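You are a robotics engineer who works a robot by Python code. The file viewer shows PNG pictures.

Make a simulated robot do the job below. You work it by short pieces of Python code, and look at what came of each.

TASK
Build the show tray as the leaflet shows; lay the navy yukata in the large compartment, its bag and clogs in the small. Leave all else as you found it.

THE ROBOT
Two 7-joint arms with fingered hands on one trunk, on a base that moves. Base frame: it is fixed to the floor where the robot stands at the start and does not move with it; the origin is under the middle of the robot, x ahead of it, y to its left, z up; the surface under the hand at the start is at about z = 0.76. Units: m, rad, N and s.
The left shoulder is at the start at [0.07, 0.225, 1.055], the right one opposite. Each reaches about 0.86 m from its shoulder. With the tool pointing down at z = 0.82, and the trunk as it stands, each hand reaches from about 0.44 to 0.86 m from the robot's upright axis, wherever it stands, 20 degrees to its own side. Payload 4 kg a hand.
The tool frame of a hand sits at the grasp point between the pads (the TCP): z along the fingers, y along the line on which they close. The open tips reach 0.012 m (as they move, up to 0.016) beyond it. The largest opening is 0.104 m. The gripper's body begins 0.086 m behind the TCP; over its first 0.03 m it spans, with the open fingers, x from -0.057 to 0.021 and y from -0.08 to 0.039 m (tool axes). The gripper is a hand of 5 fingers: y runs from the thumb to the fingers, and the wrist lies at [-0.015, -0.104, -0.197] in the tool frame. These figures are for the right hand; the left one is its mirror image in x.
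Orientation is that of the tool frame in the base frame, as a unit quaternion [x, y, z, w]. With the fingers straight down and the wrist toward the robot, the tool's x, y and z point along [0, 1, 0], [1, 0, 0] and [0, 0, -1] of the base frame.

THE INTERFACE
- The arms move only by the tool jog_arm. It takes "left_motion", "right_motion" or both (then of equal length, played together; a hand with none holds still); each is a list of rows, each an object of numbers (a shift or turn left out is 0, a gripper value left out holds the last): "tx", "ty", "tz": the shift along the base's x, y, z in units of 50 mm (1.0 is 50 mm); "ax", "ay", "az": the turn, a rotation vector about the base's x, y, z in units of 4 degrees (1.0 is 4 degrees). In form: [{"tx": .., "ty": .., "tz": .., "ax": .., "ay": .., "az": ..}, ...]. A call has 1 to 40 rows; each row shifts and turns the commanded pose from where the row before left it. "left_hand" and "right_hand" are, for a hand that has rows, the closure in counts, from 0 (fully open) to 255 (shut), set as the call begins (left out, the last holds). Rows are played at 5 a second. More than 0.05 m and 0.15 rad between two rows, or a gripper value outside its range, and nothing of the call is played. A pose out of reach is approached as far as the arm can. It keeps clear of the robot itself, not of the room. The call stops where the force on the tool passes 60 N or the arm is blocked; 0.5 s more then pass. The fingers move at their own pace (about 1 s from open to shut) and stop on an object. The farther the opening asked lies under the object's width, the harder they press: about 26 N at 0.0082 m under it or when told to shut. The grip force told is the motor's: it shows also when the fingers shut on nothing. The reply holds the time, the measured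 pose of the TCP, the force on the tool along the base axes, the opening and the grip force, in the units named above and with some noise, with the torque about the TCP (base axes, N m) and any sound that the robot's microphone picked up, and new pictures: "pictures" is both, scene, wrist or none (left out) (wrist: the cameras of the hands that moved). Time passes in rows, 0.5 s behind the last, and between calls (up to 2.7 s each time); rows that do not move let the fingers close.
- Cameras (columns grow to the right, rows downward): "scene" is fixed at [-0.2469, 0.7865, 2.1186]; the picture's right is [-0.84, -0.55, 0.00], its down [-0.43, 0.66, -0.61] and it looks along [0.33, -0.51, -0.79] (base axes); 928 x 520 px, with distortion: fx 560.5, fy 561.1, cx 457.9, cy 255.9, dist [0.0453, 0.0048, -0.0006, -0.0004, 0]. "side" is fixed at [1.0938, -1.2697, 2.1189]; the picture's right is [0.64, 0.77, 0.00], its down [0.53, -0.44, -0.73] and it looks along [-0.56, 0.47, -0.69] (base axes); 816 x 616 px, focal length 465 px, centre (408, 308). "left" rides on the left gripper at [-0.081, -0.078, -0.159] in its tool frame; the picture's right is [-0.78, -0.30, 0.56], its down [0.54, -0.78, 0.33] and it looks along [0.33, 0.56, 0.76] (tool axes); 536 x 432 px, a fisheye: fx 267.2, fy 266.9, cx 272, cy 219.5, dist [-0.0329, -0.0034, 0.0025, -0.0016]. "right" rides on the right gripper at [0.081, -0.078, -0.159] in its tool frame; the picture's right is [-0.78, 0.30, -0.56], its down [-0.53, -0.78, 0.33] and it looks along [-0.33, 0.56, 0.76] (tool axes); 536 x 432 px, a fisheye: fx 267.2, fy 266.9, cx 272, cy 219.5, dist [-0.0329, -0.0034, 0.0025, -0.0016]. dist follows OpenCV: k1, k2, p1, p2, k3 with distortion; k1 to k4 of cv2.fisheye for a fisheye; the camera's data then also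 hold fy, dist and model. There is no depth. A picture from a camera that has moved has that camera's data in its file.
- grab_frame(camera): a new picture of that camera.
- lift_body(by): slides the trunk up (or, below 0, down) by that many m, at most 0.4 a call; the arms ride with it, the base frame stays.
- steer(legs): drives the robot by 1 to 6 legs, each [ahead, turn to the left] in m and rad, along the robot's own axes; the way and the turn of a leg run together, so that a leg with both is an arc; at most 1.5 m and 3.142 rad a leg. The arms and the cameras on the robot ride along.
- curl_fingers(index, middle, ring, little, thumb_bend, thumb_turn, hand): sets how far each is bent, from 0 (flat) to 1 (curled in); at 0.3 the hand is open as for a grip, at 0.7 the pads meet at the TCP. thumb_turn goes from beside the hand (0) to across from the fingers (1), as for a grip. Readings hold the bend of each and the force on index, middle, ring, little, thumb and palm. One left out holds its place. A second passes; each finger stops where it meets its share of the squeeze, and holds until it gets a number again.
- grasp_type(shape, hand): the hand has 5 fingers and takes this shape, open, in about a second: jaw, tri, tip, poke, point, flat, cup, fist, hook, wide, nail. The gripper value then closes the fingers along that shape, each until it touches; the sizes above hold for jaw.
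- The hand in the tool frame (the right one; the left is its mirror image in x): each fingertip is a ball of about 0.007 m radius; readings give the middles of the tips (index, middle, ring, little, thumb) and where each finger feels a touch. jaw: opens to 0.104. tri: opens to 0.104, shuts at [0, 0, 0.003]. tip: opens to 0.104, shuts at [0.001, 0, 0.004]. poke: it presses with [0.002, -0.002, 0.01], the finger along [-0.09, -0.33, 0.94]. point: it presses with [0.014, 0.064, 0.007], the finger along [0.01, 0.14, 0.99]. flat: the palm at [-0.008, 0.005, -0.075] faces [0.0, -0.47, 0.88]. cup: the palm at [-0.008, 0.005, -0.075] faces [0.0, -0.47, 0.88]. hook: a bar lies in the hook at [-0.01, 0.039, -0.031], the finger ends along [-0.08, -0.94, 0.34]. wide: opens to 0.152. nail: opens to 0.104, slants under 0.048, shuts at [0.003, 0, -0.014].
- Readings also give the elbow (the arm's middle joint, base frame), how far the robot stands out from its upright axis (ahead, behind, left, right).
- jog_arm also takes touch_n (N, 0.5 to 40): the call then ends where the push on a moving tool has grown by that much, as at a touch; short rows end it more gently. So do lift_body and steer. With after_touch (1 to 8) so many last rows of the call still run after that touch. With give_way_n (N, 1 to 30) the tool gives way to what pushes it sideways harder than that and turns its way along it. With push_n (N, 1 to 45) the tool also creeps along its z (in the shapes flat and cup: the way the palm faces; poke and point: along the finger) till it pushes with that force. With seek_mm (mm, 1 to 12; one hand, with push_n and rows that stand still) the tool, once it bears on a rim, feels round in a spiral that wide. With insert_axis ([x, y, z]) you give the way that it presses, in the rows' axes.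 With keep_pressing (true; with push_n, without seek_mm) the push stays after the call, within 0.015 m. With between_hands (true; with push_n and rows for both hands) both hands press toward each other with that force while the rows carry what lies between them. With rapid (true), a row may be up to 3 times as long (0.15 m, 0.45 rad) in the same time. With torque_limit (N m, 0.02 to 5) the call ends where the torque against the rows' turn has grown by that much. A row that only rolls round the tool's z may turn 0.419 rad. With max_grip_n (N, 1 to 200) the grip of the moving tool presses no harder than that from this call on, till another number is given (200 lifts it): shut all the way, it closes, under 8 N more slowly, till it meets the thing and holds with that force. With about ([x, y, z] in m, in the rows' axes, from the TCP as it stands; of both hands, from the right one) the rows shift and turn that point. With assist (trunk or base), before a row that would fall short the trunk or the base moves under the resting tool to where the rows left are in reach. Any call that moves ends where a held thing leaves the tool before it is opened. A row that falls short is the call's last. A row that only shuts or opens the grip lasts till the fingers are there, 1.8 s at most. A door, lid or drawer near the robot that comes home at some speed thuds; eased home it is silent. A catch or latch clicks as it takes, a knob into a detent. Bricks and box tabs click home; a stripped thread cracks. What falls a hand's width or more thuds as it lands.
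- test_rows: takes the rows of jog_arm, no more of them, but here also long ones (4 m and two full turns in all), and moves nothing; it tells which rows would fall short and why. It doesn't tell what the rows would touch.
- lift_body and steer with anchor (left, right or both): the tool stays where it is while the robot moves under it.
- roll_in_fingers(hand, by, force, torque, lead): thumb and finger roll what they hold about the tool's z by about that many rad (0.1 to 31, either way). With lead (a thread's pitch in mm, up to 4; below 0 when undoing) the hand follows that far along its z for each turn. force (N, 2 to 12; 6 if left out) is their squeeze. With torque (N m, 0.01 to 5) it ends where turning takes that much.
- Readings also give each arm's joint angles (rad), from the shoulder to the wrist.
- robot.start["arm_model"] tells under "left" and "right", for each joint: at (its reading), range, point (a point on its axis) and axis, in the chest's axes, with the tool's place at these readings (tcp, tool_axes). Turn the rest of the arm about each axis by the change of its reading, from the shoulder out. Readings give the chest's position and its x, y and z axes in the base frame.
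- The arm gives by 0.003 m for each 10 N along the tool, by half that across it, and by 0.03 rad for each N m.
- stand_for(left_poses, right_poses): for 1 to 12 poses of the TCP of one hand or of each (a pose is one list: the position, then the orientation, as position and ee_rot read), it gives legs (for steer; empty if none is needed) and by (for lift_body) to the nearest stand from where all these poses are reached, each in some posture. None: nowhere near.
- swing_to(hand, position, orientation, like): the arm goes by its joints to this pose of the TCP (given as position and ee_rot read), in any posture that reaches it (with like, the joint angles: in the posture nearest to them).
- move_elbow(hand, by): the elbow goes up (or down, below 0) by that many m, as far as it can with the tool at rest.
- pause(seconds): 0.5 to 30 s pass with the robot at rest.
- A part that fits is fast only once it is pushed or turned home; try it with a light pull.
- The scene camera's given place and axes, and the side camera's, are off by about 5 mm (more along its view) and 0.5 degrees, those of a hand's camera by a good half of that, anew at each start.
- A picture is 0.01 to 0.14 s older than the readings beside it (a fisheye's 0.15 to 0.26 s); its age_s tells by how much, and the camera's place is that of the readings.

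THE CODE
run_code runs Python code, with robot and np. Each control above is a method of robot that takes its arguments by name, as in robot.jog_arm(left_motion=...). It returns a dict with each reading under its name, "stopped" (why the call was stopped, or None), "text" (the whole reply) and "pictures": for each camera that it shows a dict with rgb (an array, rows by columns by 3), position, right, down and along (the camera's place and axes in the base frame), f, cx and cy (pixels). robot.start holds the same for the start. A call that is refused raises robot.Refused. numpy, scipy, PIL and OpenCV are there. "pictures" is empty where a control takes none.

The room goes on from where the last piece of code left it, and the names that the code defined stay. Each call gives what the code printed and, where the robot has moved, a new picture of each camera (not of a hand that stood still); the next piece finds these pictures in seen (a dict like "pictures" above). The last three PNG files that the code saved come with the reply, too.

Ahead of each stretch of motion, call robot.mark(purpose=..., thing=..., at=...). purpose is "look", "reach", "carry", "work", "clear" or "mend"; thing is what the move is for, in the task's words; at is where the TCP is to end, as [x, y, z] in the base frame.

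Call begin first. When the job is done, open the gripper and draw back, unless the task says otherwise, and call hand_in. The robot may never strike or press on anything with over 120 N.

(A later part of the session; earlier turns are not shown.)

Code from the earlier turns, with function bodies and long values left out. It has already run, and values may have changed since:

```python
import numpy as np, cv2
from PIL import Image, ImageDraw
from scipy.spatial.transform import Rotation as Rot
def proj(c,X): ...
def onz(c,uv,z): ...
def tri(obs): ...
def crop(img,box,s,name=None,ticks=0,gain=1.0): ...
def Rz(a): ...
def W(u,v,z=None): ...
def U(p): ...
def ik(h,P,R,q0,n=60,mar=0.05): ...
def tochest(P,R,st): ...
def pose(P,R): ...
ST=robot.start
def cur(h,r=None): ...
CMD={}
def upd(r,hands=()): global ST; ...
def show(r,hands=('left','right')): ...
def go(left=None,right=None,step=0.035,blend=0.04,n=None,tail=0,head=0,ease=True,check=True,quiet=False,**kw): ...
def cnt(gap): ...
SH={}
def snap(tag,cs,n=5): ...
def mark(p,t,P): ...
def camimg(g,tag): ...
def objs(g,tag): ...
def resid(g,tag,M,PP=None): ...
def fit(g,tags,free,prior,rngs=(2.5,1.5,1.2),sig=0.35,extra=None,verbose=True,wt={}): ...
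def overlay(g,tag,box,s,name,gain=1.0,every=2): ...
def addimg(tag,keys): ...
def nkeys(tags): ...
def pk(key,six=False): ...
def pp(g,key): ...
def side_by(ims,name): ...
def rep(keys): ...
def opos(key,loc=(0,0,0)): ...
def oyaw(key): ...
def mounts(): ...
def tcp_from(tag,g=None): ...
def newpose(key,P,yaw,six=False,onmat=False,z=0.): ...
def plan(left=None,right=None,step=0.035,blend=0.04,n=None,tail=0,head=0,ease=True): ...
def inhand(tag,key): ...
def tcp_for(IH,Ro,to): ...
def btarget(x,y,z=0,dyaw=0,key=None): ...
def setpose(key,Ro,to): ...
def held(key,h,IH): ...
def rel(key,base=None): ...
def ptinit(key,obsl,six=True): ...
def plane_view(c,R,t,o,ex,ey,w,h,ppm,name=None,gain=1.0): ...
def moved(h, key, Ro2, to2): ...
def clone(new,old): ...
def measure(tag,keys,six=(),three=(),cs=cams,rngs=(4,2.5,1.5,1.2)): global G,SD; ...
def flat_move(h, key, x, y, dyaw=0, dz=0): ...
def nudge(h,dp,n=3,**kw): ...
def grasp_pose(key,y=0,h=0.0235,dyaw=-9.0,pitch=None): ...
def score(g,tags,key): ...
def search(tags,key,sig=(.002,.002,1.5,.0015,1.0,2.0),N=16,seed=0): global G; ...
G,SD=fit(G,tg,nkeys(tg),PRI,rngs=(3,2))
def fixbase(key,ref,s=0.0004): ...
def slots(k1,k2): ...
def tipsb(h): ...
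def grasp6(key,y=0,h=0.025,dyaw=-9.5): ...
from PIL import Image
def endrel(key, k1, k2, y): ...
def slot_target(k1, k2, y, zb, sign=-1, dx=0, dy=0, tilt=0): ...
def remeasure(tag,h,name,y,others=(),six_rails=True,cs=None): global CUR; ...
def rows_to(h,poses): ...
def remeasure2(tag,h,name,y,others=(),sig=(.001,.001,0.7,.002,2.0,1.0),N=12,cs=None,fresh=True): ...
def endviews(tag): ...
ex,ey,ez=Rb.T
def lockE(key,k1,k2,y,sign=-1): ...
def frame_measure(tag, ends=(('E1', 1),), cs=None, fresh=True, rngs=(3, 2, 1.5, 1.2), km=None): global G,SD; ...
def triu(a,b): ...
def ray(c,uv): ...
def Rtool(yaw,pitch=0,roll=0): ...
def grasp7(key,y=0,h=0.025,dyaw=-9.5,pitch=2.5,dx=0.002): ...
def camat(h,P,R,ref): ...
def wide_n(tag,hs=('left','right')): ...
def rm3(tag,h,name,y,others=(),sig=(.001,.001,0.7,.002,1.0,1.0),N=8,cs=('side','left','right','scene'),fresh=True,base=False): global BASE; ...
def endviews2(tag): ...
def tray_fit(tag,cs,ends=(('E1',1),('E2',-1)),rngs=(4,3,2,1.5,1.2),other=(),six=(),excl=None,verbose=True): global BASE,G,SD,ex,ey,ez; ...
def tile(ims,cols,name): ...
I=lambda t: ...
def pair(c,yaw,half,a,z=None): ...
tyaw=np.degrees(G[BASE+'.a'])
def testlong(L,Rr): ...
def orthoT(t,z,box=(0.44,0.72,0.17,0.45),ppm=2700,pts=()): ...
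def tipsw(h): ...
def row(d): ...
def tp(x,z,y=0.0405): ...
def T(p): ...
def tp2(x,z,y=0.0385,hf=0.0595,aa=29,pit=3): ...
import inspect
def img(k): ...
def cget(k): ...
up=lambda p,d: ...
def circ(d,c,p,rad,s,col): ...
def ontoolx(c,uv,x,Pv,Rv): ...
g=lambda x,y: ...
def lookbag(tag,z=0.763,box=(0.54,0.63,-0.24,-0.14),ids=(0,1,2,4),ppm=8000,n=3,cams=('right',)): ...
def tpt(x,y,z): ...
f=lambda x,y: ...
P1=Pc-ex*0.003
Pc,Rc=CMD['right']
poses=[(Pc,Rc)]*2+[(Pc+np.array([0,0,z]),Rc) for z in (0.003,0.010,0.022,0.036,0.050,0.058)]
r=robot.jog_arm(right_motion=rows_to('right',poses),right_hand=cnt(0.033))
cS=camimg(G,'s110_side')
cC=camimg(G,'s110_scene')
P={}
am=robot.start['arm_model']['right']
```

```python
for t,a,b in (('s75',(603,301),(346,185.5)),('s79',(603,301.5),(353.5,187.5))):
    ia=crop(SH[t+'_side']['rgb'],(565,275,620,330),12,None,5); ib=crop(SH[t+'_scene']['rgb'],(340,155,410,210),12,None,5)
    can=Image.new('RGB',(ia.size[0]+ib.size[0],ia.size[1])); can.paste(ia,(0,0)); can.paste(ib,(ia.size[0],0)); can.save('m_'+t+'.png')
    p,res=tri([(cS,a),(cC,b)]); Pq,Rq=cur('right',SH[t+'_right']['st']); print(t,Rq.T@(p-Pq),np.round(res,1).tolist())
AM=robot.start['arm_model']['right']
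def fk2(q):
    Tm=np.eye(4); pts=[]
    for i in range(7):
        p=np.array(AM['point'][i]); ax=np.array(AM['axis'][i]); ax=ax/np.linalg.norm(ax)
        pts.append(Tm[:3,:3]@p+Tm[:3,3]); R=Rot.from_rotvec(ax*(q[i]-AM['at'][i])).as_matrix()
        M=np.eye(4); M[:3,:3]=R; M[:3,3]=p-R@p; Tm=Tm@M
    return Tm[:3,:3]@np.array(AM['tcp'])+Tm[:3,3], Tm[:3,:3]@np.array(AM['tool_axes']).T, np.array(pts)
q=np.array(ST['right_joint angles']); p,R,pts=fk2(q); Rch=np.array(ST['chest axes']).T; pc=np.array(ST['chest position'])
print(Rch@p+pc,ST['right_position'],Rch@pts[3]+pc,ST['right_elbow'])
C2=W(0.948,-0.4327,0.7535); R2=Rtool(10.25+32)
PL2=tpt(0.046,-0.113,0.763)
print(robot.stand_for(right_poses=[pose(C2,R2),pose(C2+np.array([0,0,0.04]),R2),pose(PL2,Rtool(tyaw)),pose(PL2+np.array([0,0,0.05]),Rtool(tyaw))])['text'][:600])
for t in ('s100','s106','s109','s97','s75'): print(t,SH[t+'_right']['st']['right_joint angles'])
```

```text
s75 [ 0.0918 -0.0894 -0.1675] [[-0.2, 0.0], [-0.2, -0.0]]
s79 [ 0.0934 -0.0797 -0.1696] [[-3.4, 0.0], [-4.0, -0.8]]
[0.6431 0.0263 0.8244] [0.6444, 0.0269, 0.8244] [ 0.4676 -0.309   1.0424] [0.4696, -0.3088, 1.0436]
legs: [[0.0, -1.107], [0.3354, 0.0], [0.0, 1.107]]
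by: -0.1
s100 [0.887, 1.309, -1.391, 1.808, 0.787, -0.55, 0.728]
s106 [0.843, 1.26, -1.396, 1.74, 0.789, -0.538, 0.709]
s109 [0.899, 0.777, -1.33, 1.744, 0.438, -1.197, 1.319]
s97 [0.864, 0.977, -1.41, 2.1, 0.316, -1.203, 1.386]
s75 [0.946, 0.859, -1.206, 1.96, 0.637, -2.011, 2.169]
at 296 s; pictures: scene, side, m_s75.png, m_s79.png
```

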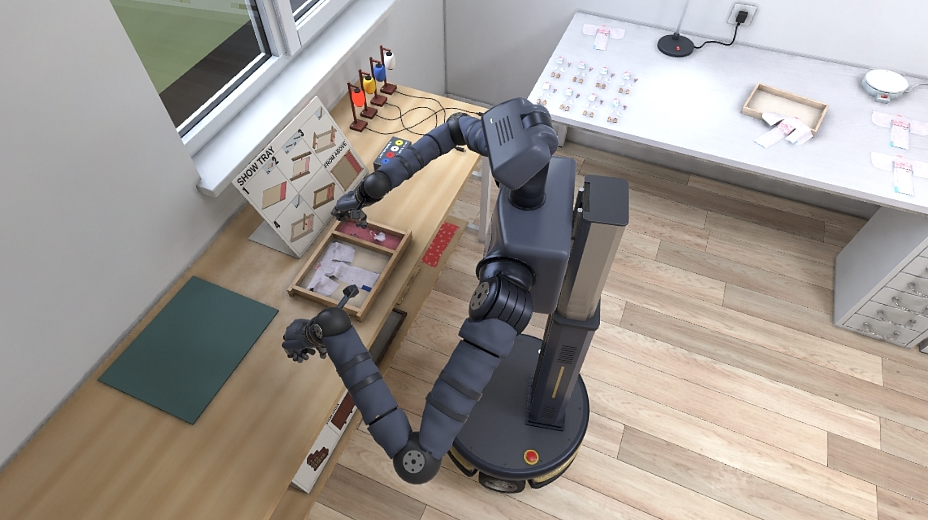

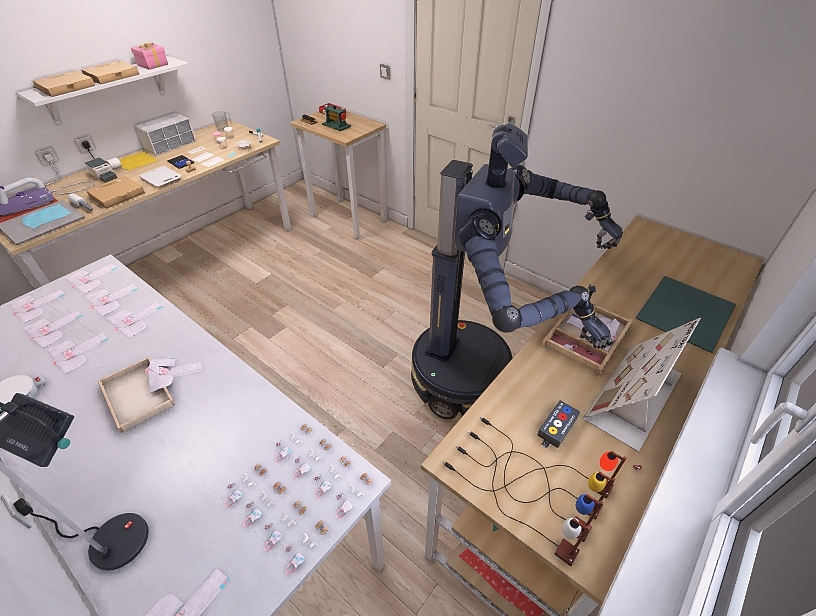

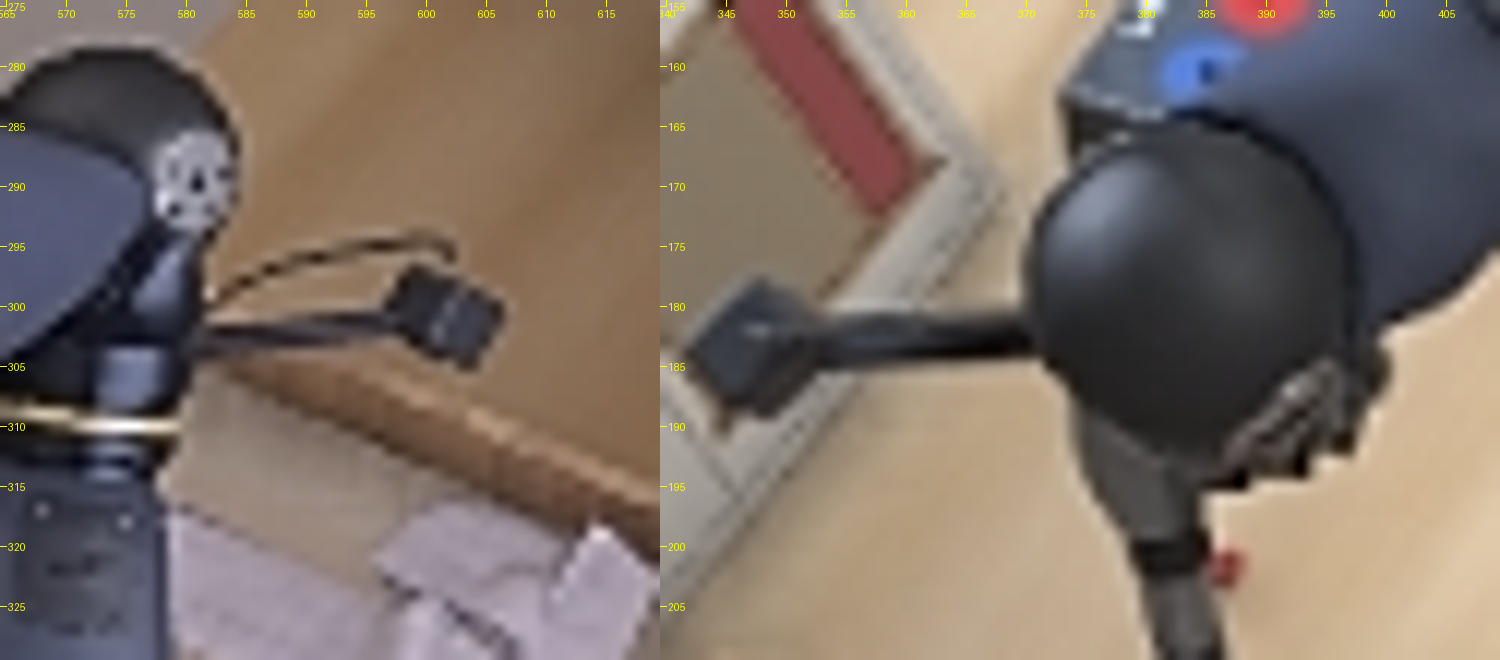

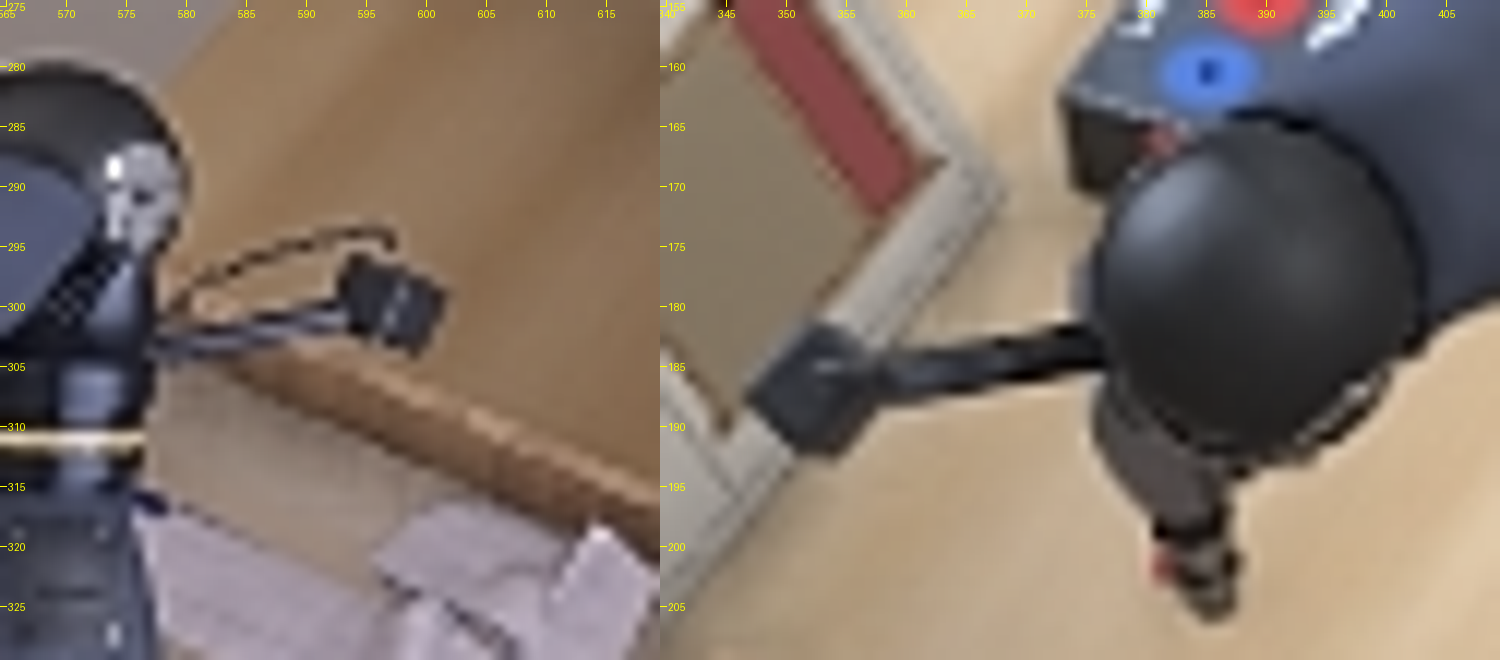

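```python
from scipy.optimize import least_squares
RNG=np.array(AM['range'])
def toch(P,R,st):
    x,y,hd,cz=st; Rb=Rz(hd); o=np.array([x,y,cz])+Rb@np.array([-0.005,0,0]); return Rb.T@(P-o),Rb.T@R,Rb,o
def ik2(P,R,st,q0,w=0.02,ez_=None):
    Pc,Rc,Rb,o=toch(P,R,st)
    def f(q):
        p,Rr,pts=fk2(q); e=[(p-Pc)*10,Rot.from_matrix(Rr@Rc.T).as_rotvec()*2,(q-q0)*w]
        if ez_ is not None: e.append([ (pts[3][2]+st[3]-ez_)*1.0])
        return np.concatenate(e)
    s=least_squares(f,np.clip(q0,RNG[:,0]+0.06,RNG[:,1]-0.06),bounds=(RNG[:,0]+0.05,RNG[:,1]-0.05),max_nfev=60)
    p,Rr,pts=fk2(s.x); return s.x,np.linalg.norm(p-Pc),np.degrees(np.linalg.norm(Rot.from_matrix(Rr@Rc.T).as_rotvec())),pts@Rb.T+o
def segd(p,a,b):
    a=np.array(a);b=np.array(b); t=np.clip((p-a)@(b-a)/((b-a)@(b-a)),0,1); return np.linalg.norm(p-a-t*(b-a))
def boxd(p,lo,hi): return np.linalg.norm(np.maximum(0,np.maximum(np.array(lo)-p,p-np.array(hi))))
def obst(p):
    a=np.array([0.742,0,0.765]); s=np.array([0.148,0,0.26]); s_n=s/np.linalg.norm(s); t=np.clip((p-a)@s_n,0,np.linalg.norm(s)); qq=a+t*s_n; qq[1]=np.clip(p[1],-0.367-0.006*t/0.3,0.05)
    return {'leaf':np.linalg.norm(p-qq)-0.003,'lant':min(segd(p,(0.87,-0.5625,0.885),(0.87,-0.5625,0.903))-0.024,segd(p,(0.8645,-0.562,0.9395),(0.9,-0.563,0.94))-0.005,segd(p,(0.87,-0.562,0.94),(0.87,-0.562,0.9))-0.011,segd(p,(0.8995,-0.563,0.77),(0.8995,-0.563,0.945))-0.007,boxd(p,(0.865,-0.588,0.76),(0.915,-0.541,0.772))),
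      'sill':min(boxd(p,(0.996,-2,0.918),(1.3,0.04,0.952)),1.053-p[0]),'box':boxd(p,(0.655,-0.54,0.75),(0.735,-0.35,0.80)),'foot':boxd(p,(0.74,-0.375,0.75),(0.932,0.05,0.763))}
HS=[((0.086,-0.086,-0.169),0.018,'cam'),((0.05,-0.075,-0.155),0.008,'brk'),((-0.015,-0.1044,-0.1973),0.040,'wrist'),((-0.015,-0.08,-0.165),0.036,'cuff'),((-0.015,-0.06,-0.138),0.036,'cuff'),
 ((-0.036,-0.02,-0.11),0.024,'palm'),((0.0,-0.02,-0.11),0.024,'palm'),((-0.04,0.015,-0.085),0.018,'mcp'),((0.006,0.025,-0.08),0.018,'mcp'),((-0.017,0.025,-0.08),0.018,'mcp'),((0.002,0.054,-0.04),0.011,'pip'),((0.002,0.035,-0.024),0.01,'dip'),((0.002,-0.052,-0.025),0.012,'thIP'),((0.0,-0.05,-0.07),0.022,'thenar'),((-0.045,0.025,-0.05),0.011,'lit'),((0.002,0.024,-0.014),0.008,'tip'),((0.002,-0.025,-0.014),0.009,'tip')]
def clear(P,R,pts=None):
    best={}
    S=[(U(P+R@np.array(c)),r_,n) for c,r_,n in HS]
    if pts is not None:
        for t in np.linspace(0.1,1,8): S.append((U(pts[5]+(pts[3]-pts[5])*t),0.037+0.012*t,'fore'))
    for p,r_,n in S:
        for k,d in obst(np.array(p)).items():
            if k not in best or d-r_<best[k][0]: best[k]=(round(d-r_,4),n)
    return best
for th in (24,28,31,34,38):
    print(th,clear(C2,Rtool(10.25+th)))
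q0=np.array(ST['right_joint angles'])
for u,v,hd,cz in ((0.2587,-0.266,23,1.07),(0.23,-0.20,23,1.12),(0.23,-0.15,30,1.12),(0.22,-0.15,23,1.12),(0.20,-0.2,30,1.174),(0.23,-0.12,35,1.174),(0.23,-0.22,20,1.174),(0.18,-0.22,35,1.174),(0.22,-0.05,35,1.174)):
    b=W(u,v,0); st=(b[0],b[1],np.radians(hd),cz)
    q,e,er,pts=ik2(C2,R2,st,q0); q2,e2,er2,pts2=ik2(PL2,Rtool(tyaw),st,q0)
    print((u,v,hd,cz),'pick',q.round(2),round(e,4),round(er,1),'elb',U(pts[3]).round(2),clear(C2,R2,pts)['lant'],'| place',q2.round(2),round(e2,4),round(er2,1),U(pts2[3]).round(2))
```

```text
24 {'leaf': (np.float64(-0.0024), 'cam'), 'lant': (np.float64(0.0238), 'wrist'), 'sill': (np.float64(0.0455), 'pip'), 'box': (np.float64(0.1398), 'cam'), 'foot': (np.float64(0.0514), 'tip')}
28 {'leaf': (np.float64(0.0055), 'cam'), 'lant': (np.float64(0.0173), 'wrist'), 'sill': (np.float64(0.0473), 'pip'), 'box': (np.float64(0.1381), 'cam'), 'foot': (np.float64(0.0497), 'tip')}
31 {'leaf': (np.float64(0.0117), 'cam'), 'lant': (np.float64(0.0127), 'wrist'), 'sill': (np.float64(0.0477), 'palm'), 'box': (np.float64(0.137), 'cam'), 'foot': (np.float64(0.0484), 'tip')}
34 {'leaf': (np.float64(0.018), 'cam'), 'lant': (np.float64(0.0085), 'wrist'), 'sill': (np.float64(0.0463), 'palm'), 'box': (np.float64(0.1362), 'cam'), 'foot': (np.float64(0.0472), 'tip')}
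38 {'leaf': (np.float64(0.0264), 'cam'), 'lant': (np.float64(0.0035), 'wrist'), 'sill': (np.float64(0.0446), 'palm'), 'box': (np.float64(0.1354), 'cam'), 'foot': (np.float64(0.0455), 'tip')}
(0.2587, -0.266, 23, 1.07) pick [ 1.01  0.91 -1.09  1.42  1.17 -0.91  0.12] 0.0 0.0 elb [ 0.61 -0.67  0.96] (np.float64(0.0045), 'fore') | place [ 1.12  0.05 -1.56  1.92  0.52 -1.96  1.88] 0.0 0.0 [ 0.66 -0.4   0.93]
(0.23, -0.2, 23, 1.12) pick [ 0.9   0.87 -0.94  1.15  1.3  -0.84 -0.23] 0.0001 0.0 elb [ 0.58 -0.6   0.99] (np.float64(0.0113), 'wrist') | place [ 0.87  0.28 -1.44  2.01  0.26 -1.88  1.66] 0.0 0.0 [ 0.6  -0.42  0.91]
(0.23, -0.15, 30, 1.12) pick [ 0.7   1.11 -0.8   1.19  1.48 -0.79 -0.35] 0.0001 0.0 elb [ 0.57 -0.57  1.01] (np.float64(0.0113), 'wrist') | place [ 0.79  0.56 -1.4   2.23  0.24 -1.9   1.71] 0.0 0.0 [ 0.62 -0.42  0.92]
(0.22, -0.15, 23, 1.12) pick [ 0.87  0.86 -0.81  1.01  1.36 -0.89 -0.44] 0.0001 0.0 elb [ 0.56 -0.55  0.98] (np.float64(0.0113), 'wrist') | place [ 0.85  0.44 -1.42  2.13  0.26 -1.83  1.63] 0.0 0.0 [ 0.59 -0.43  0.92]
(0.2, -0.2, 30, 1.174) pick [ 0.76  0.88 -0.81  0.96  1.37 -0.75 -0.4 ] 0.0001 0.0 elb [ 0.57 -0.57  1.02] (np.float64(0.0113), 'wrist') | place [ 0.78  0.43 -1.43  1.94  0.19 -1.73  1.69] 0.0 0.0 [ 0.58 -0.43  0.96]
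(0.23, -0.12, 35, 1.174) pick [ 0.38  1.12 -0.51  1.07  1.59 -0.72 -0.58] 0.0001 0.0 elb [ 0.57 -0.53  1.04] (np.float64(0.0113), 'wrist') | place [ 0.64  0.74 -1.42  2.24  0.11 -1.75  1.79] 0.0 0.0 [ 0.61 -0.42  0.97]
(0.23, -0.22, 20, 1.174) pick [ 0.89  0.68 -0.97  0.98  1.26 -0.76 -0.3 ] 0.0001 0.0 elb [ 0.58 -0.59  1.02] (np.float64(0.0113), 'wrist') | place [ 0.8   0.18 -1.51  1.81  0.17 -1.73  1.64] 0.0 0.0 [ 0.57 -0.43  0.95]
(0.18, -0.22, 35, 1.174) pick [ 0.72  0.94 -0.77  0.95  1.4  -0.73 -0.39] 0.0001 0.0 elb [ 0.57 -0.57  1.03] (np.float64(0.0113), 'wrist') | place [ 0.79  0.48 -1.39  1.91  0.22 -1.72  1.71] 0.0 0.0 [ 0.59 -0.43  0.96]
(0.22, -0.05, 35, 1.174) pick [ 0.41  1.03 -0.25  0.78  1.58 -0.91 -0.9 ] 0.0001 0.0 elb [ 0.57 -0.45  1.02] (np.float64(0.0113), 'wrist') | place [ 0.59  1.   -1.42  2.34  0.09 -1.59  1.8 ] 0.0 0.0 [ 0.59 -0.42  1.01]
at 296 s; pictures: none, as the robot has not moved
```

```python
b=W(0.205,-0.13,0); ST2=(b[0],b[1],np.radians(32)); ST1=tuple(ST['robot x, y, heading'])
def xf(P,R,a,bb):
    D=Rz(bb[2]-a[2]); return D@(P-np.array([a[0],a[1],0]))+np.array([bb[0],bb[1],0]), D@R
TH=10.25+34
def Rroll(yaw,roll): 
    R=Rtool(yaw); return Rot.from_rotvec(-R[:,1]*np.radians(roll)).as_matrix()@R
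print('roll check',U(C2+Rroll(TH,3)@np.array([0,0,-0.2]))-U(C2+Rtool(TH)@np.array([0,0,-0.2])))
ent=(W(0.70,-0.445,0.84),Rtool(TH))
path=[ent,(W(0.84,-0.44,0.82),Rtool(TH)),(W(0.948,-0.4327,0.79),Rtool(TH)),(C2,Rtool(TH)),(W(0.948,-0.4327,0.79),Rtool(TH)),(W(0.84,-0.44,0.82),Rtool(TH)),(W(0.66,-0.44,0.84),Rtool(TH)),(PL2+np.array([0,0,0.05]),Rtool(tyaw)),(PL2,Rtool(tyaw)),(PL2+np.array([0,0,0.1]),Rtool(tyaw))]
for P_,R_ in path[:4]: print(U(P_).round(3),clear(P_,R_))
pc_=[xf(P_,R_,ST2,ST1) for P_,R_ in path]
Rb=Rz(ST1[2]); Lt=(np.array([ST1[0],ST1[1],0])+Rb@np.array([0.33,0.34,0.95]),Rtool(np.degrees(ST1[2])+10))
print(U(pc_[0][0]),U(Lt[0]),U(CMD['left'][0]))
print(testlong([Lt]*len(pc_),pc_))
dx,dy=ST2[0]-ST1[0],ST2[1]-ST1[1]; a1=np.arctan2(dy,dx)-ST1[2]; dist=np.hypot(dx,dy); a2=ST2[2]-ST1[2]-a1; print(a1,dist,a2)
sts=[(ST1[0],ST1[1],ST1[2]+a1*t) for t in np.linspace(0,1,6)]+[(ST1[0]+dx*t,ST1[1]+dy*t,ST1[2]+a1) for t in np.linspace(0,1,4)]+[(ST2[0],ST2[1],ST1[2]+a1+a2*t) for t in np.linspace(0,1,8)]
for s in sts:
    l=xf(*Lt,ST1,s); l0=xf(*CMD['left'],ST1,s); rr=xf(*pc_[0],ST1,s); print(U(l[0]).round(2),U(l0[0]).round(2),U(rr[0]).round(2),min(v[0] for v in clear(*rr).values()))
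print('white table corner',U(onz(cS,(390,482),0.75)),'bench corner',U(onz(cS,(422,467),0.759)))
```

```text
roll check [-0.0059  0.0087 -0.0003]
[ 0.7   -0.445  0.84 ] {'leaf': (np.float64(0.0569), 'pip'), 'lant': (np.float64(0.1208), 'lit'), 'sill': (np.float64(0.2407), 'lit'), 'box': (np.float64(0.045), 'tip'), 'foot': (np.float64(0.1004), 'tip')}
[ 0.84 -0.44  0.82] {'leaf': (np.float64(0.0396), 'mcp'), 'lant': (np.float64(0.0418), 'palm'), 'sill': (np.float64(0.1039), 'mcp'), 'box': (np.float64(0.0636), 'thIP'), 'foot': (np.float64(0.0788), 'tip')}
[ 0.948 -0.433  0.79 ] {'leaf': (np.float64(0.0225), 'cam'), 'lant': (np.float64(0.0242), 'wrist'), 'sill': (np.float64(0.024), 'palm'), 'box': (np.float64(0.1574), 'thIP'), 'foot': (np.float64(0.0606), 'tip')}
[ 0.948 -0.433  0.754] {'leaf': (np.float64(0.018), 'cam'), 'lant': (np.float64(0.0085), 'wrist'), 'sill': (np.float64(0.0463), 'palm'), 'box': (np.float64(0.1362), 'cam'), 'foot': (np.float64(0.0472), 'tip')}
[ 0.4859 -0.395   0.84  ] [0.2911 0.3975 0.95  ] [0.4719 0.3618 0.93  ]
left hand would fall short: row 1, 2, 3, 4, 5, 6, 7, 8, 9, 10 (row 1: joint 4 at its end (1 is at the shoulder); short by 0.059 m and 0.14 rad; the last pose is in reach with the trunk moved by 0.15 m; with assist the robot looks for a place from which the rows are in reach)

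-0.8790539562793265 0.2012452883323132 1.033559316917512
[0.29 0.4  0.95] [0.47 0.36 0.93] [ 0.49 -0.4   0.84] 0.1341
[0.36 0.35 0.95] [0.53 0.28 0.93] [ 0.41 -0.47  0.84] 0.197
[0.42 0.29 0.95] [0.57 0.19 0.93] [ 0.33 -0.52  0.84] 0.2762
[0.46 0.22 0.95] [0.6  0.1  0.93] [ 0.23 -0.56  0.84] 0.3685
[0.49 0.14 0.95] [ 0.61 -0.    0.93] [ 0.13 -0.59  0.84] 0.471
[0.51 0.06 0.95] [ 0.6  -0.1   0.93] [ 0.03 -0.59  0.84] 0.5767
[0.51 0.06 0.95] [ 0.6  -0.1   0.93] [ 0.03 -0.59  0.84] 0.5767
[0.57 0.02 0.95] [ 0.66 -0.14  0.93] [ 0.08 -0.63  0.84] 0.5317
[ 0.62 -0.02  0.95] [ 0.71 -0.18  0.93] [ 0.13 -0.68  0.84] 0.4917
[ 0.67 -0.06  0.95] [ 0.76 -0.22  0.93] [ 0.19 -0.72  0.84] 0.4579
[ 0.67 -0.06  0.95] [ 0.76 -0.22  0.93] [ 0.19 -0.72  0.84] 0.4579
[0.66 0.01 0.95] [ 0.77 -0.14  0.93] [ 0.27 -0.71  0.84] 0.3751
[0.63 0.07 0.95] [ 0.76 -0.06  0.93] [ 0.36 -0.7   0.84] 0.2911
[0.6  0.13 0.95] [0.75 0.02 0.93] [ 0.44 -0.67  0.84] 0.2075
[0.56 0.19 0.95] [0.72 0.1  0.93] [ 0.52 -0.63  0.84] 0.1285
[0.51 0.24 0.95] [0.68 0.18 0.93] [ 0.59 -0.58  0.84] 0.0667
[0.45 0.28 0.95] [0.63 0.24 0.93] [ 0.65 -0.51  0.84] 0.046
[0.39 0.31 0.95] [0.57 0.3  0.93] [ 0.7  -0.44  0.84] 0.045
white table corner [ 0.3823 -0.9538  0.75  ] bench corner [ 0.4303 -0.8564  0.759 ]
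at 296 s; pictures: scene, side
```

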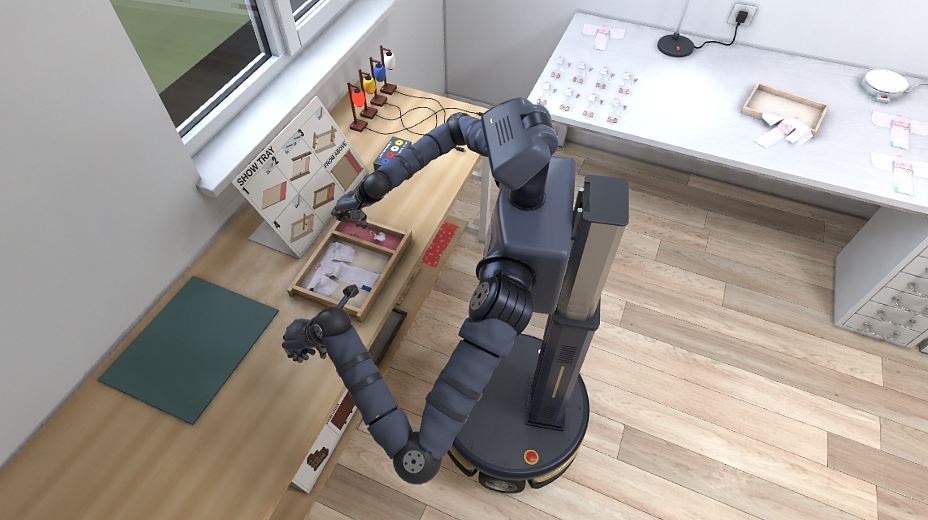

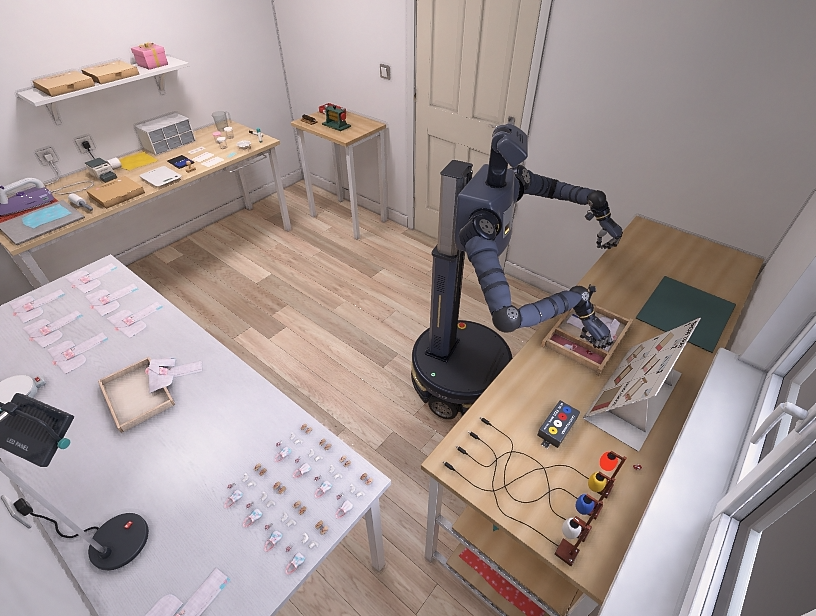

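```python
Lt=(np.array([ST1[0],ST1[1],0])+Rb@np.array([0.30,0.48,0.92]),Rtool(np.degrees(ST1[2])+15))
print(testlong([Lt]*len(pc_),pc_))
for s in sts[5:13]:
    l=xf(*Lt,ST1,s); print(U(l[0]).round(2))
for th,ro in ((34,0),(34,2),(36,3),(38,4),(32,0),(30,-1),(26,-3)):
    c=clear(C2,Rroll(10.25+th,ro)); print(th,ro,c['leaf'],c['lant'])
```

```text
every row is in reach

[0.58 0.19 0.92]
[0.58 0.19 0.92]
[0.63 0.15 0.92]
[0.68 0.11 0.92]
[0.74 0.07 0.92]
[0.74 0.07 0.92]
[0.7  0.14 0.92]
[0.65 0.21 0.92]
34 0 (np.float64(0.018), 'cam') (np.float64(0.0085), 'wrist')
34 2 (np.float64(0.0134), 'cam') (np.float64(0.0143), 'wrist')
36 3 (np.float64(0.0156), 'cam') (np.float64(0.0143), 'wrist')
38 4 (np.float64(0.018), 'cam') (np.float64(0.0142), 'wrist')
32 0 (np.float64(0.0138), 'cam') (np.float64(0.0113), 'wrist')
30 -1 (np.float64(0.0121), 'cam') (np.float64(0.0111), 'wrist')
26 -3 (np.float64(0.0095), 'cam') (np.float64(0.0107), 'wrist')
at 296 s; pictures: scene, side
```

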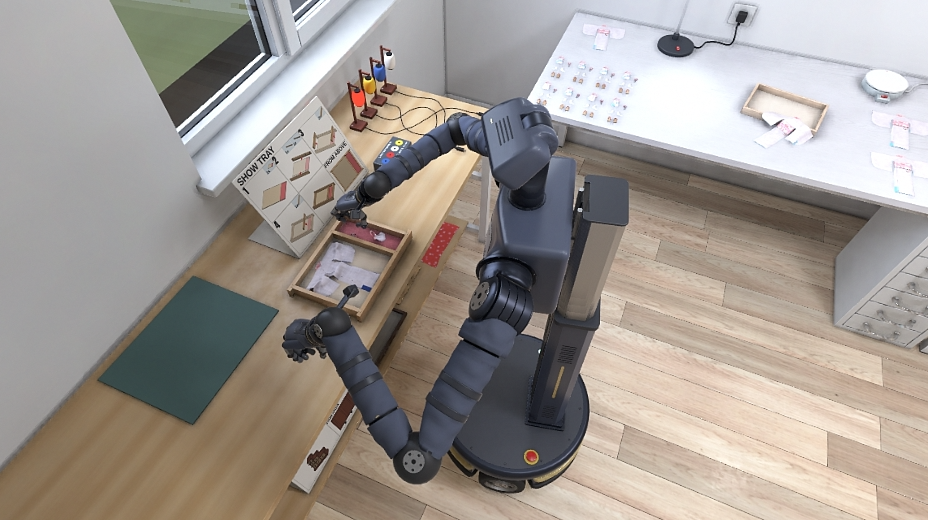

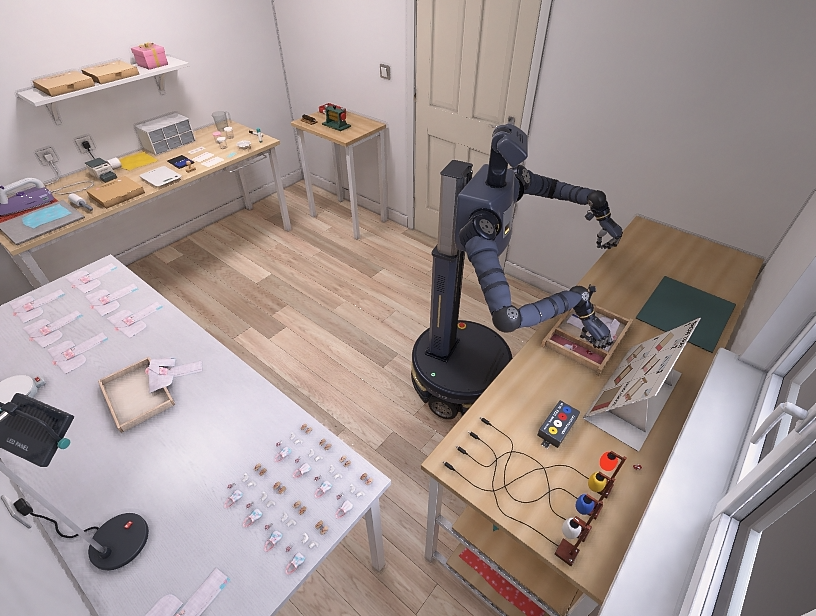

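```python
Lt=(np.array([ST1[0],ST1[1],0])+Rb@np.array([0.26,0.50,0.92]),Rtool(np.degrees(ST1[2])+20))
ent=(W(0.69,-0.445,0.85),Rtool(TH)); e1=xf(*ent,ST2,ST1)
mark('reach','second clog',C2)
r=go(left=[Lt],right=[e1],step=0.04,left_hand=0)
if not r['stopped']:
    r=robot.steer(legs=[[0.0,float(a1)],[float(dist),0.0],[0.0,float(a2)]]); upd(r,('left','right')); print(r['stopped']); show(r)
    print(U(np.array([*r['robot x, y, heading'][:2],0])),np.degrees(r['robot x, y, heading'][2]))
snap('s111',['right','scene','side'],4)
img('s111_right').resize((1340,1080),Image.LANCZOS).save('m1.png')
```

```text
> left joints allow a turn about the tool's z of: [5.236, -0.524]
  > right joints allow a turn about the tool's z of: [0.0, 0.0]
left uvz [0.1869 0.5351 0.9216] yaw 43.08 err mm [-0.2 -2.8  1.6] rot [ 0.35 -0.1  -0.07] F [-0.2 -0.2 -0.2] M [-0.   -0.02  0.  ] gap 0.0986 grip 0.0 [0.1, 0.0, 0.0, 0.0, 0.0, 0.0] elbow [-0.12  0.45  1.34]
right uvz [ 0.4761 -0.3937  0.8525] yaw 35.64 err mm [ 0.1 -0.2  2.5] rot [-0.18  0.14  0.24] F [-0.3 -0.7  0. ] M [-0.01 -0.03 -0.03] gap 0.0324 grip 0.2 [0.1, 0.1, 0.0, 0.0, 0.1, 0.0] elbow [ 0.19 -0.52  1.28]
t 299.1 base [0.0459, 0.0006, 0.404] chest z 1.1736
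None
left uvz [0.2527 0.4291 0.9228] yaw 53.38 err mm [0. 0. 0.] rot [0. 0. 0.] F [ 0.1 -0.6 -0.3] M [-0.01 -0.02 -0.01] gap 0.0986 grip 0.1 [0.0, 0.0, 0.0, 0.0, 0.1, 0.0] elbow [-0.03  0.29  1.34]
right uvz [ 0.6946 -0.4395  0.8517] yaw 45.59 err mm [0. 0. 0.] rot [0. 0. 0.] F [-0.7 -0.9  0.3] M [-0.   -0.02  0.  ] gap 0.0324 grip 0.1 [0.1, 0.0, 0.0, 0.0, 0.0, 0.0] elbow [ 0.43 -0.61  1.28]
t 305.7 base [0.2196, -0.0923, 0.574] chest z 1.1729
[ 0.1997 -0.1299  0.    ] 32.887777440509254
at 306 s; pictures: scene, right, left, side, m1.png
```

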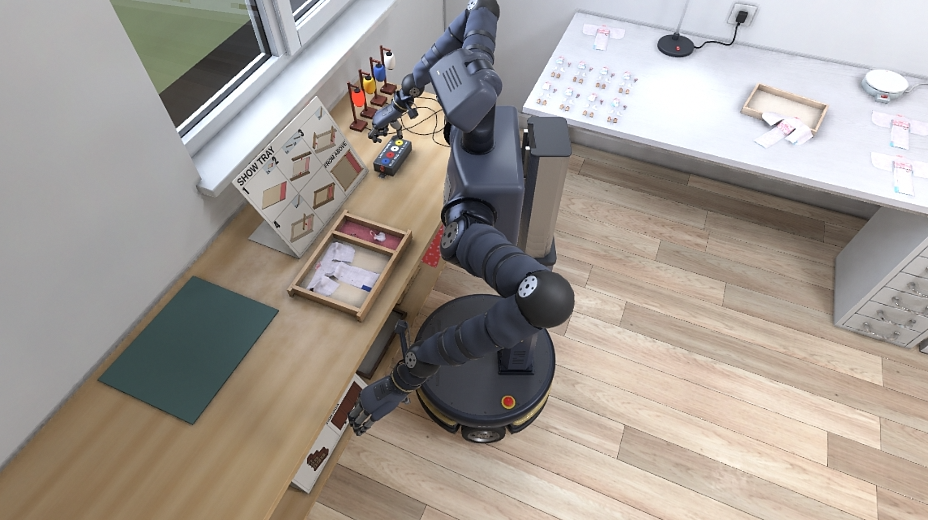

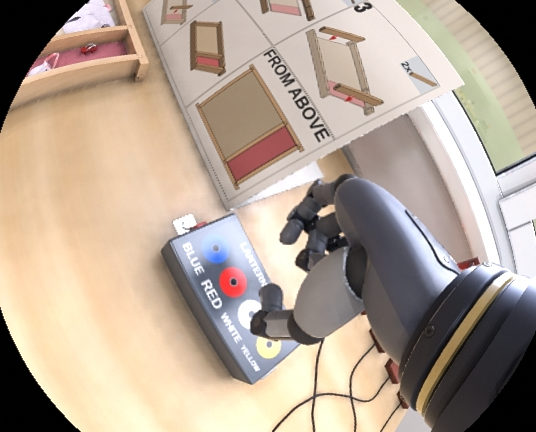

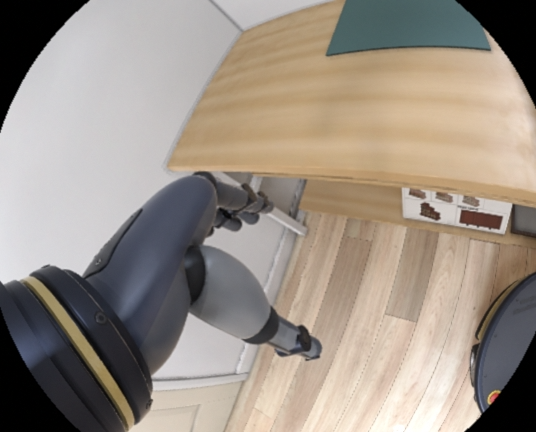

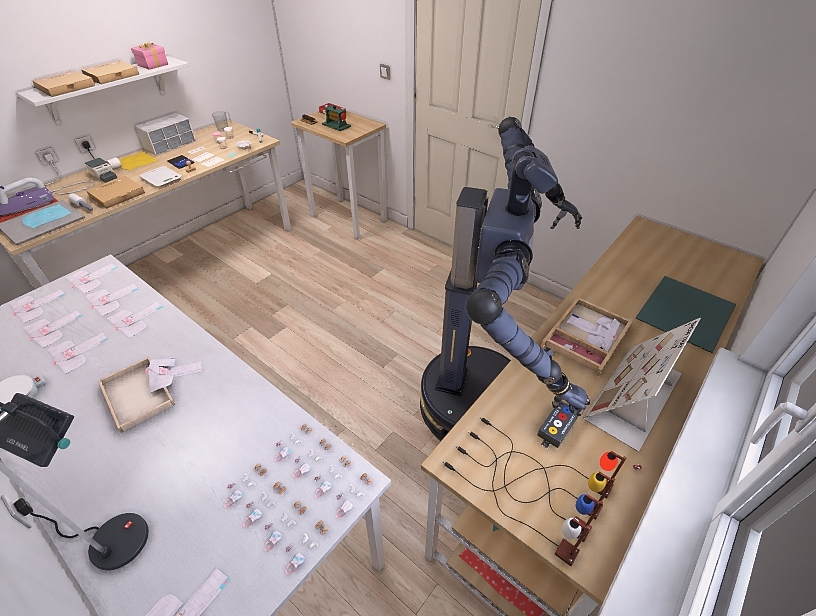

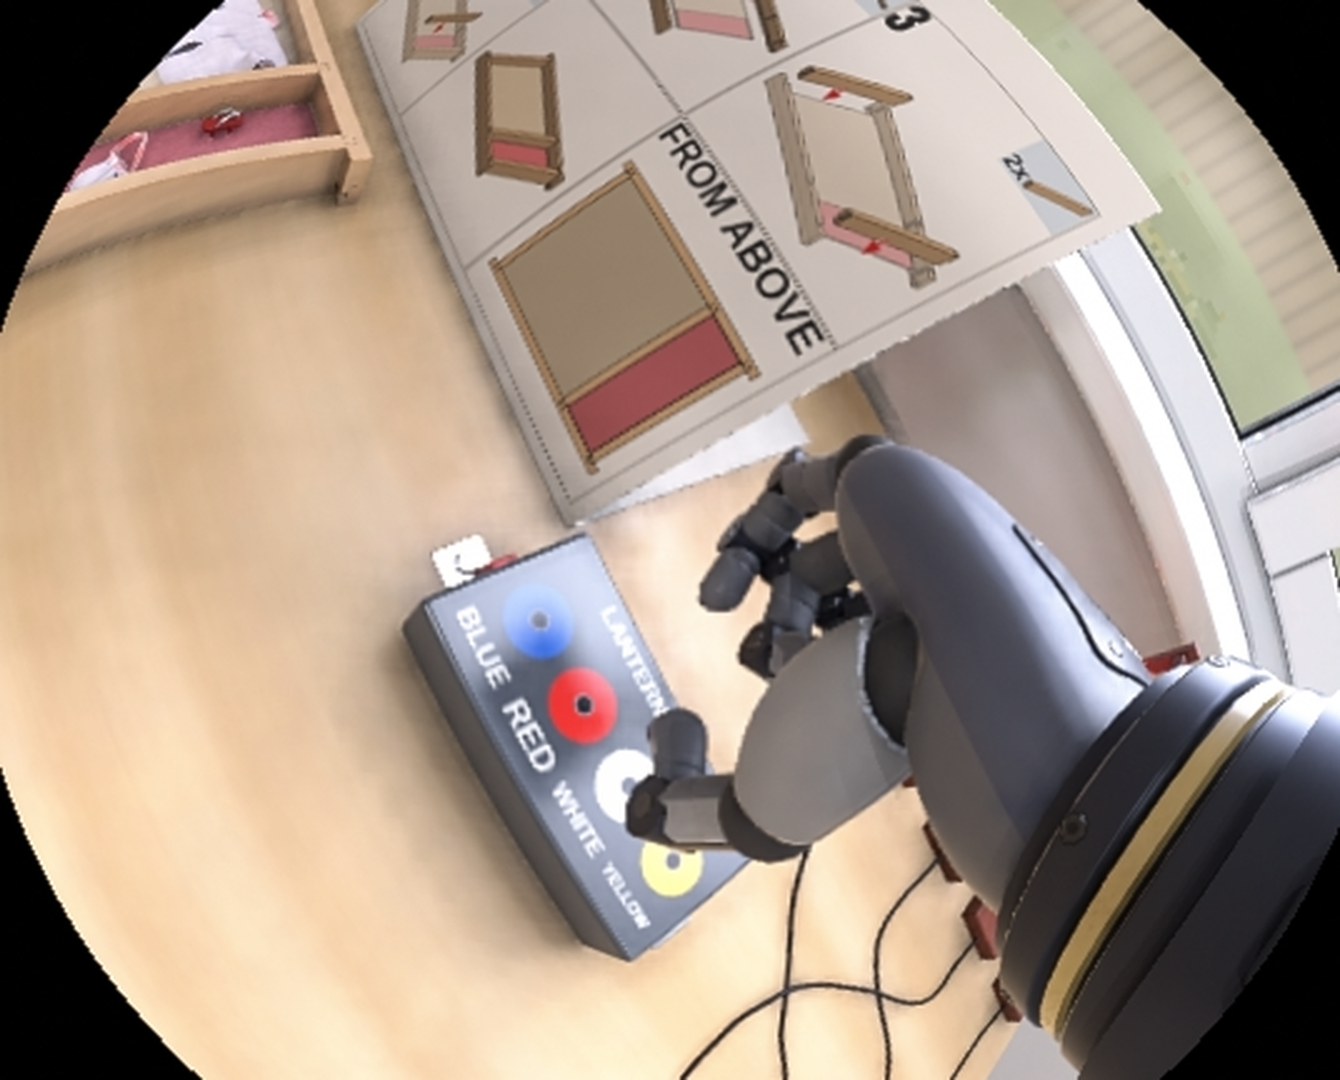

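```python
addimg('s111_right',['mat@0']); cR=camimg(G,'s111_right'); Pv,Rv=tcp_from('s111_right'); print(U(Pv),U(cur('right')[0]),ST['right_joint angles'])
cS=camimg(G,'s111_side'); cC=camimg(G,'s111_scene')
def overlay2(tag,name='m1.png'):
    c=camimg(G,tag+'_right'); im=img(tag+'_right').resize((1340,1080),Image.LANCZOS); d=ImageDraw.Draw(im)
    def pl(a,b,col):
        ps=[(np.array(proj(c,W(*(np.array(a)+(np.array(b)-np.array(a))*t)))).ravel()+.5)*2.5 for t in np.linspace(0,1,30)]
        for p in ps: d.ellipse([p[0]-1.5,p[1]-1.5,p[0]+1.5,p[1]+1.5],fill=col)
    pl((0.7419,-0.366,0.769),(0.8904,-0.3726,1.0246),(0,255,0)); pl((0.742,-0.3676,0.762),(0.9313,-0.3738,0.762),(0,255,0)); pl((0.998,-0.2,0.95),(0.998,-0.7,0.95),(255,0,255)); pl((0.998,-0.2,0.92),(0.998,-0.7,0.92),(255,0,255))
    pl((0.8995,-0.563,0.77),(0.8995,-0.563,0.949),(0,255,255)); p=(np.array(proj(c,W(0.948,-0.4327,0.766))).ravel()+.5)*2.5; d.ellipse([p[0]-25,p[1]-25,p[0]+25,p[1]+25],outline=(0,0,255))
    im.save(name)
overlay2('s111')
R34=Rroll(10.25+35,2.5)
way=[(W(0.80,-0.44,0.835),R34),(W(0.885,-0.44,0.805),R34),(W(0.948,-0.4327,0.785),R34),(C2,R34)]
print(robot.test_rows(right_motion=rows_to('right',way))['text'][:500])
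q=np.array(ST['right_joint angles']); st=(*ST['robot x, y, heading'],ST['chest position'][2])
for P_,R_ in way:
    q,e,er,pts=ik2(P_,R_,st,q); print(q.round(2),round(e,4),U(pts[3]).round(2),{k:(float(v[0]),v[1]) for k,v in clear(P_,R_,pts).items()})
```

```text
[ 0.6948 -0.4389  0.8533] [ 0.6946 -0.4395  0.8517] [0.454, 1.967, -1.236, 2.093, 1.574, -0.113, -0.037]
every row is in reach
right fingertips at the last pose, as now bent (base frame): [[1.025, -0.238, 0.768], [1.012, -0.264, 0.801], [1.021, -0.277, 0.81], [1.028, -0.286, 0.817], [0.992, -0.272, 0.769]]
[ 0.56  1.66 -1.08  1.75  1.63 -0.4  -0.18] 0.0 [ 0.47 -0.62  1.19] {'leaf': (0.0277, 'mcp'), 'lant': (0.0675, 'mcp'), 'sill': (0.1432, 'lit'), 'box': (0.0513, 'thIP'), 'foot': (0.0909, 'tip')}
[ 0.67  1.37 -1.02  1.35  1.71 -0.58 -0.43] 0.0 [ 0.52 -0.59  1.11] {'leaf': (0.0567, 'palm'), 'lant': (0.0349, 'cuff'), 'sill': (0.0642, 'mcp'), 'box': (0.0978, 'thIP'), 'foot': (0.0664, 'tip')}
[ 0.81  1.12 -1.    0.98  1.73 -0.71 -0.63] 0.0 [ 0.57 -0.53  1.07] {'leaf': (0.0191, 'cam'), 'lant': (0.0262, 'wrist'), 'sill': (0.0272, 'palm'), 'box': (0.1565, 'cam'), 'foot': (0.0568, 'tip')}
[ 0.77  1.06 -0.98  0.89  1.76 -0.67 -0.72] 0.0 [ 0.57 -0.52  1.06] {'leaf': (0.0144, 'cam'), 'lant': (0.0143, 'wrist'), 'sill': (0.0465, 'palm'), 'box': (0.1303, 'cam'), 'foot': (0.0462, 'tip')}
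at 306 s; pictures: scene, side, m1.png
```

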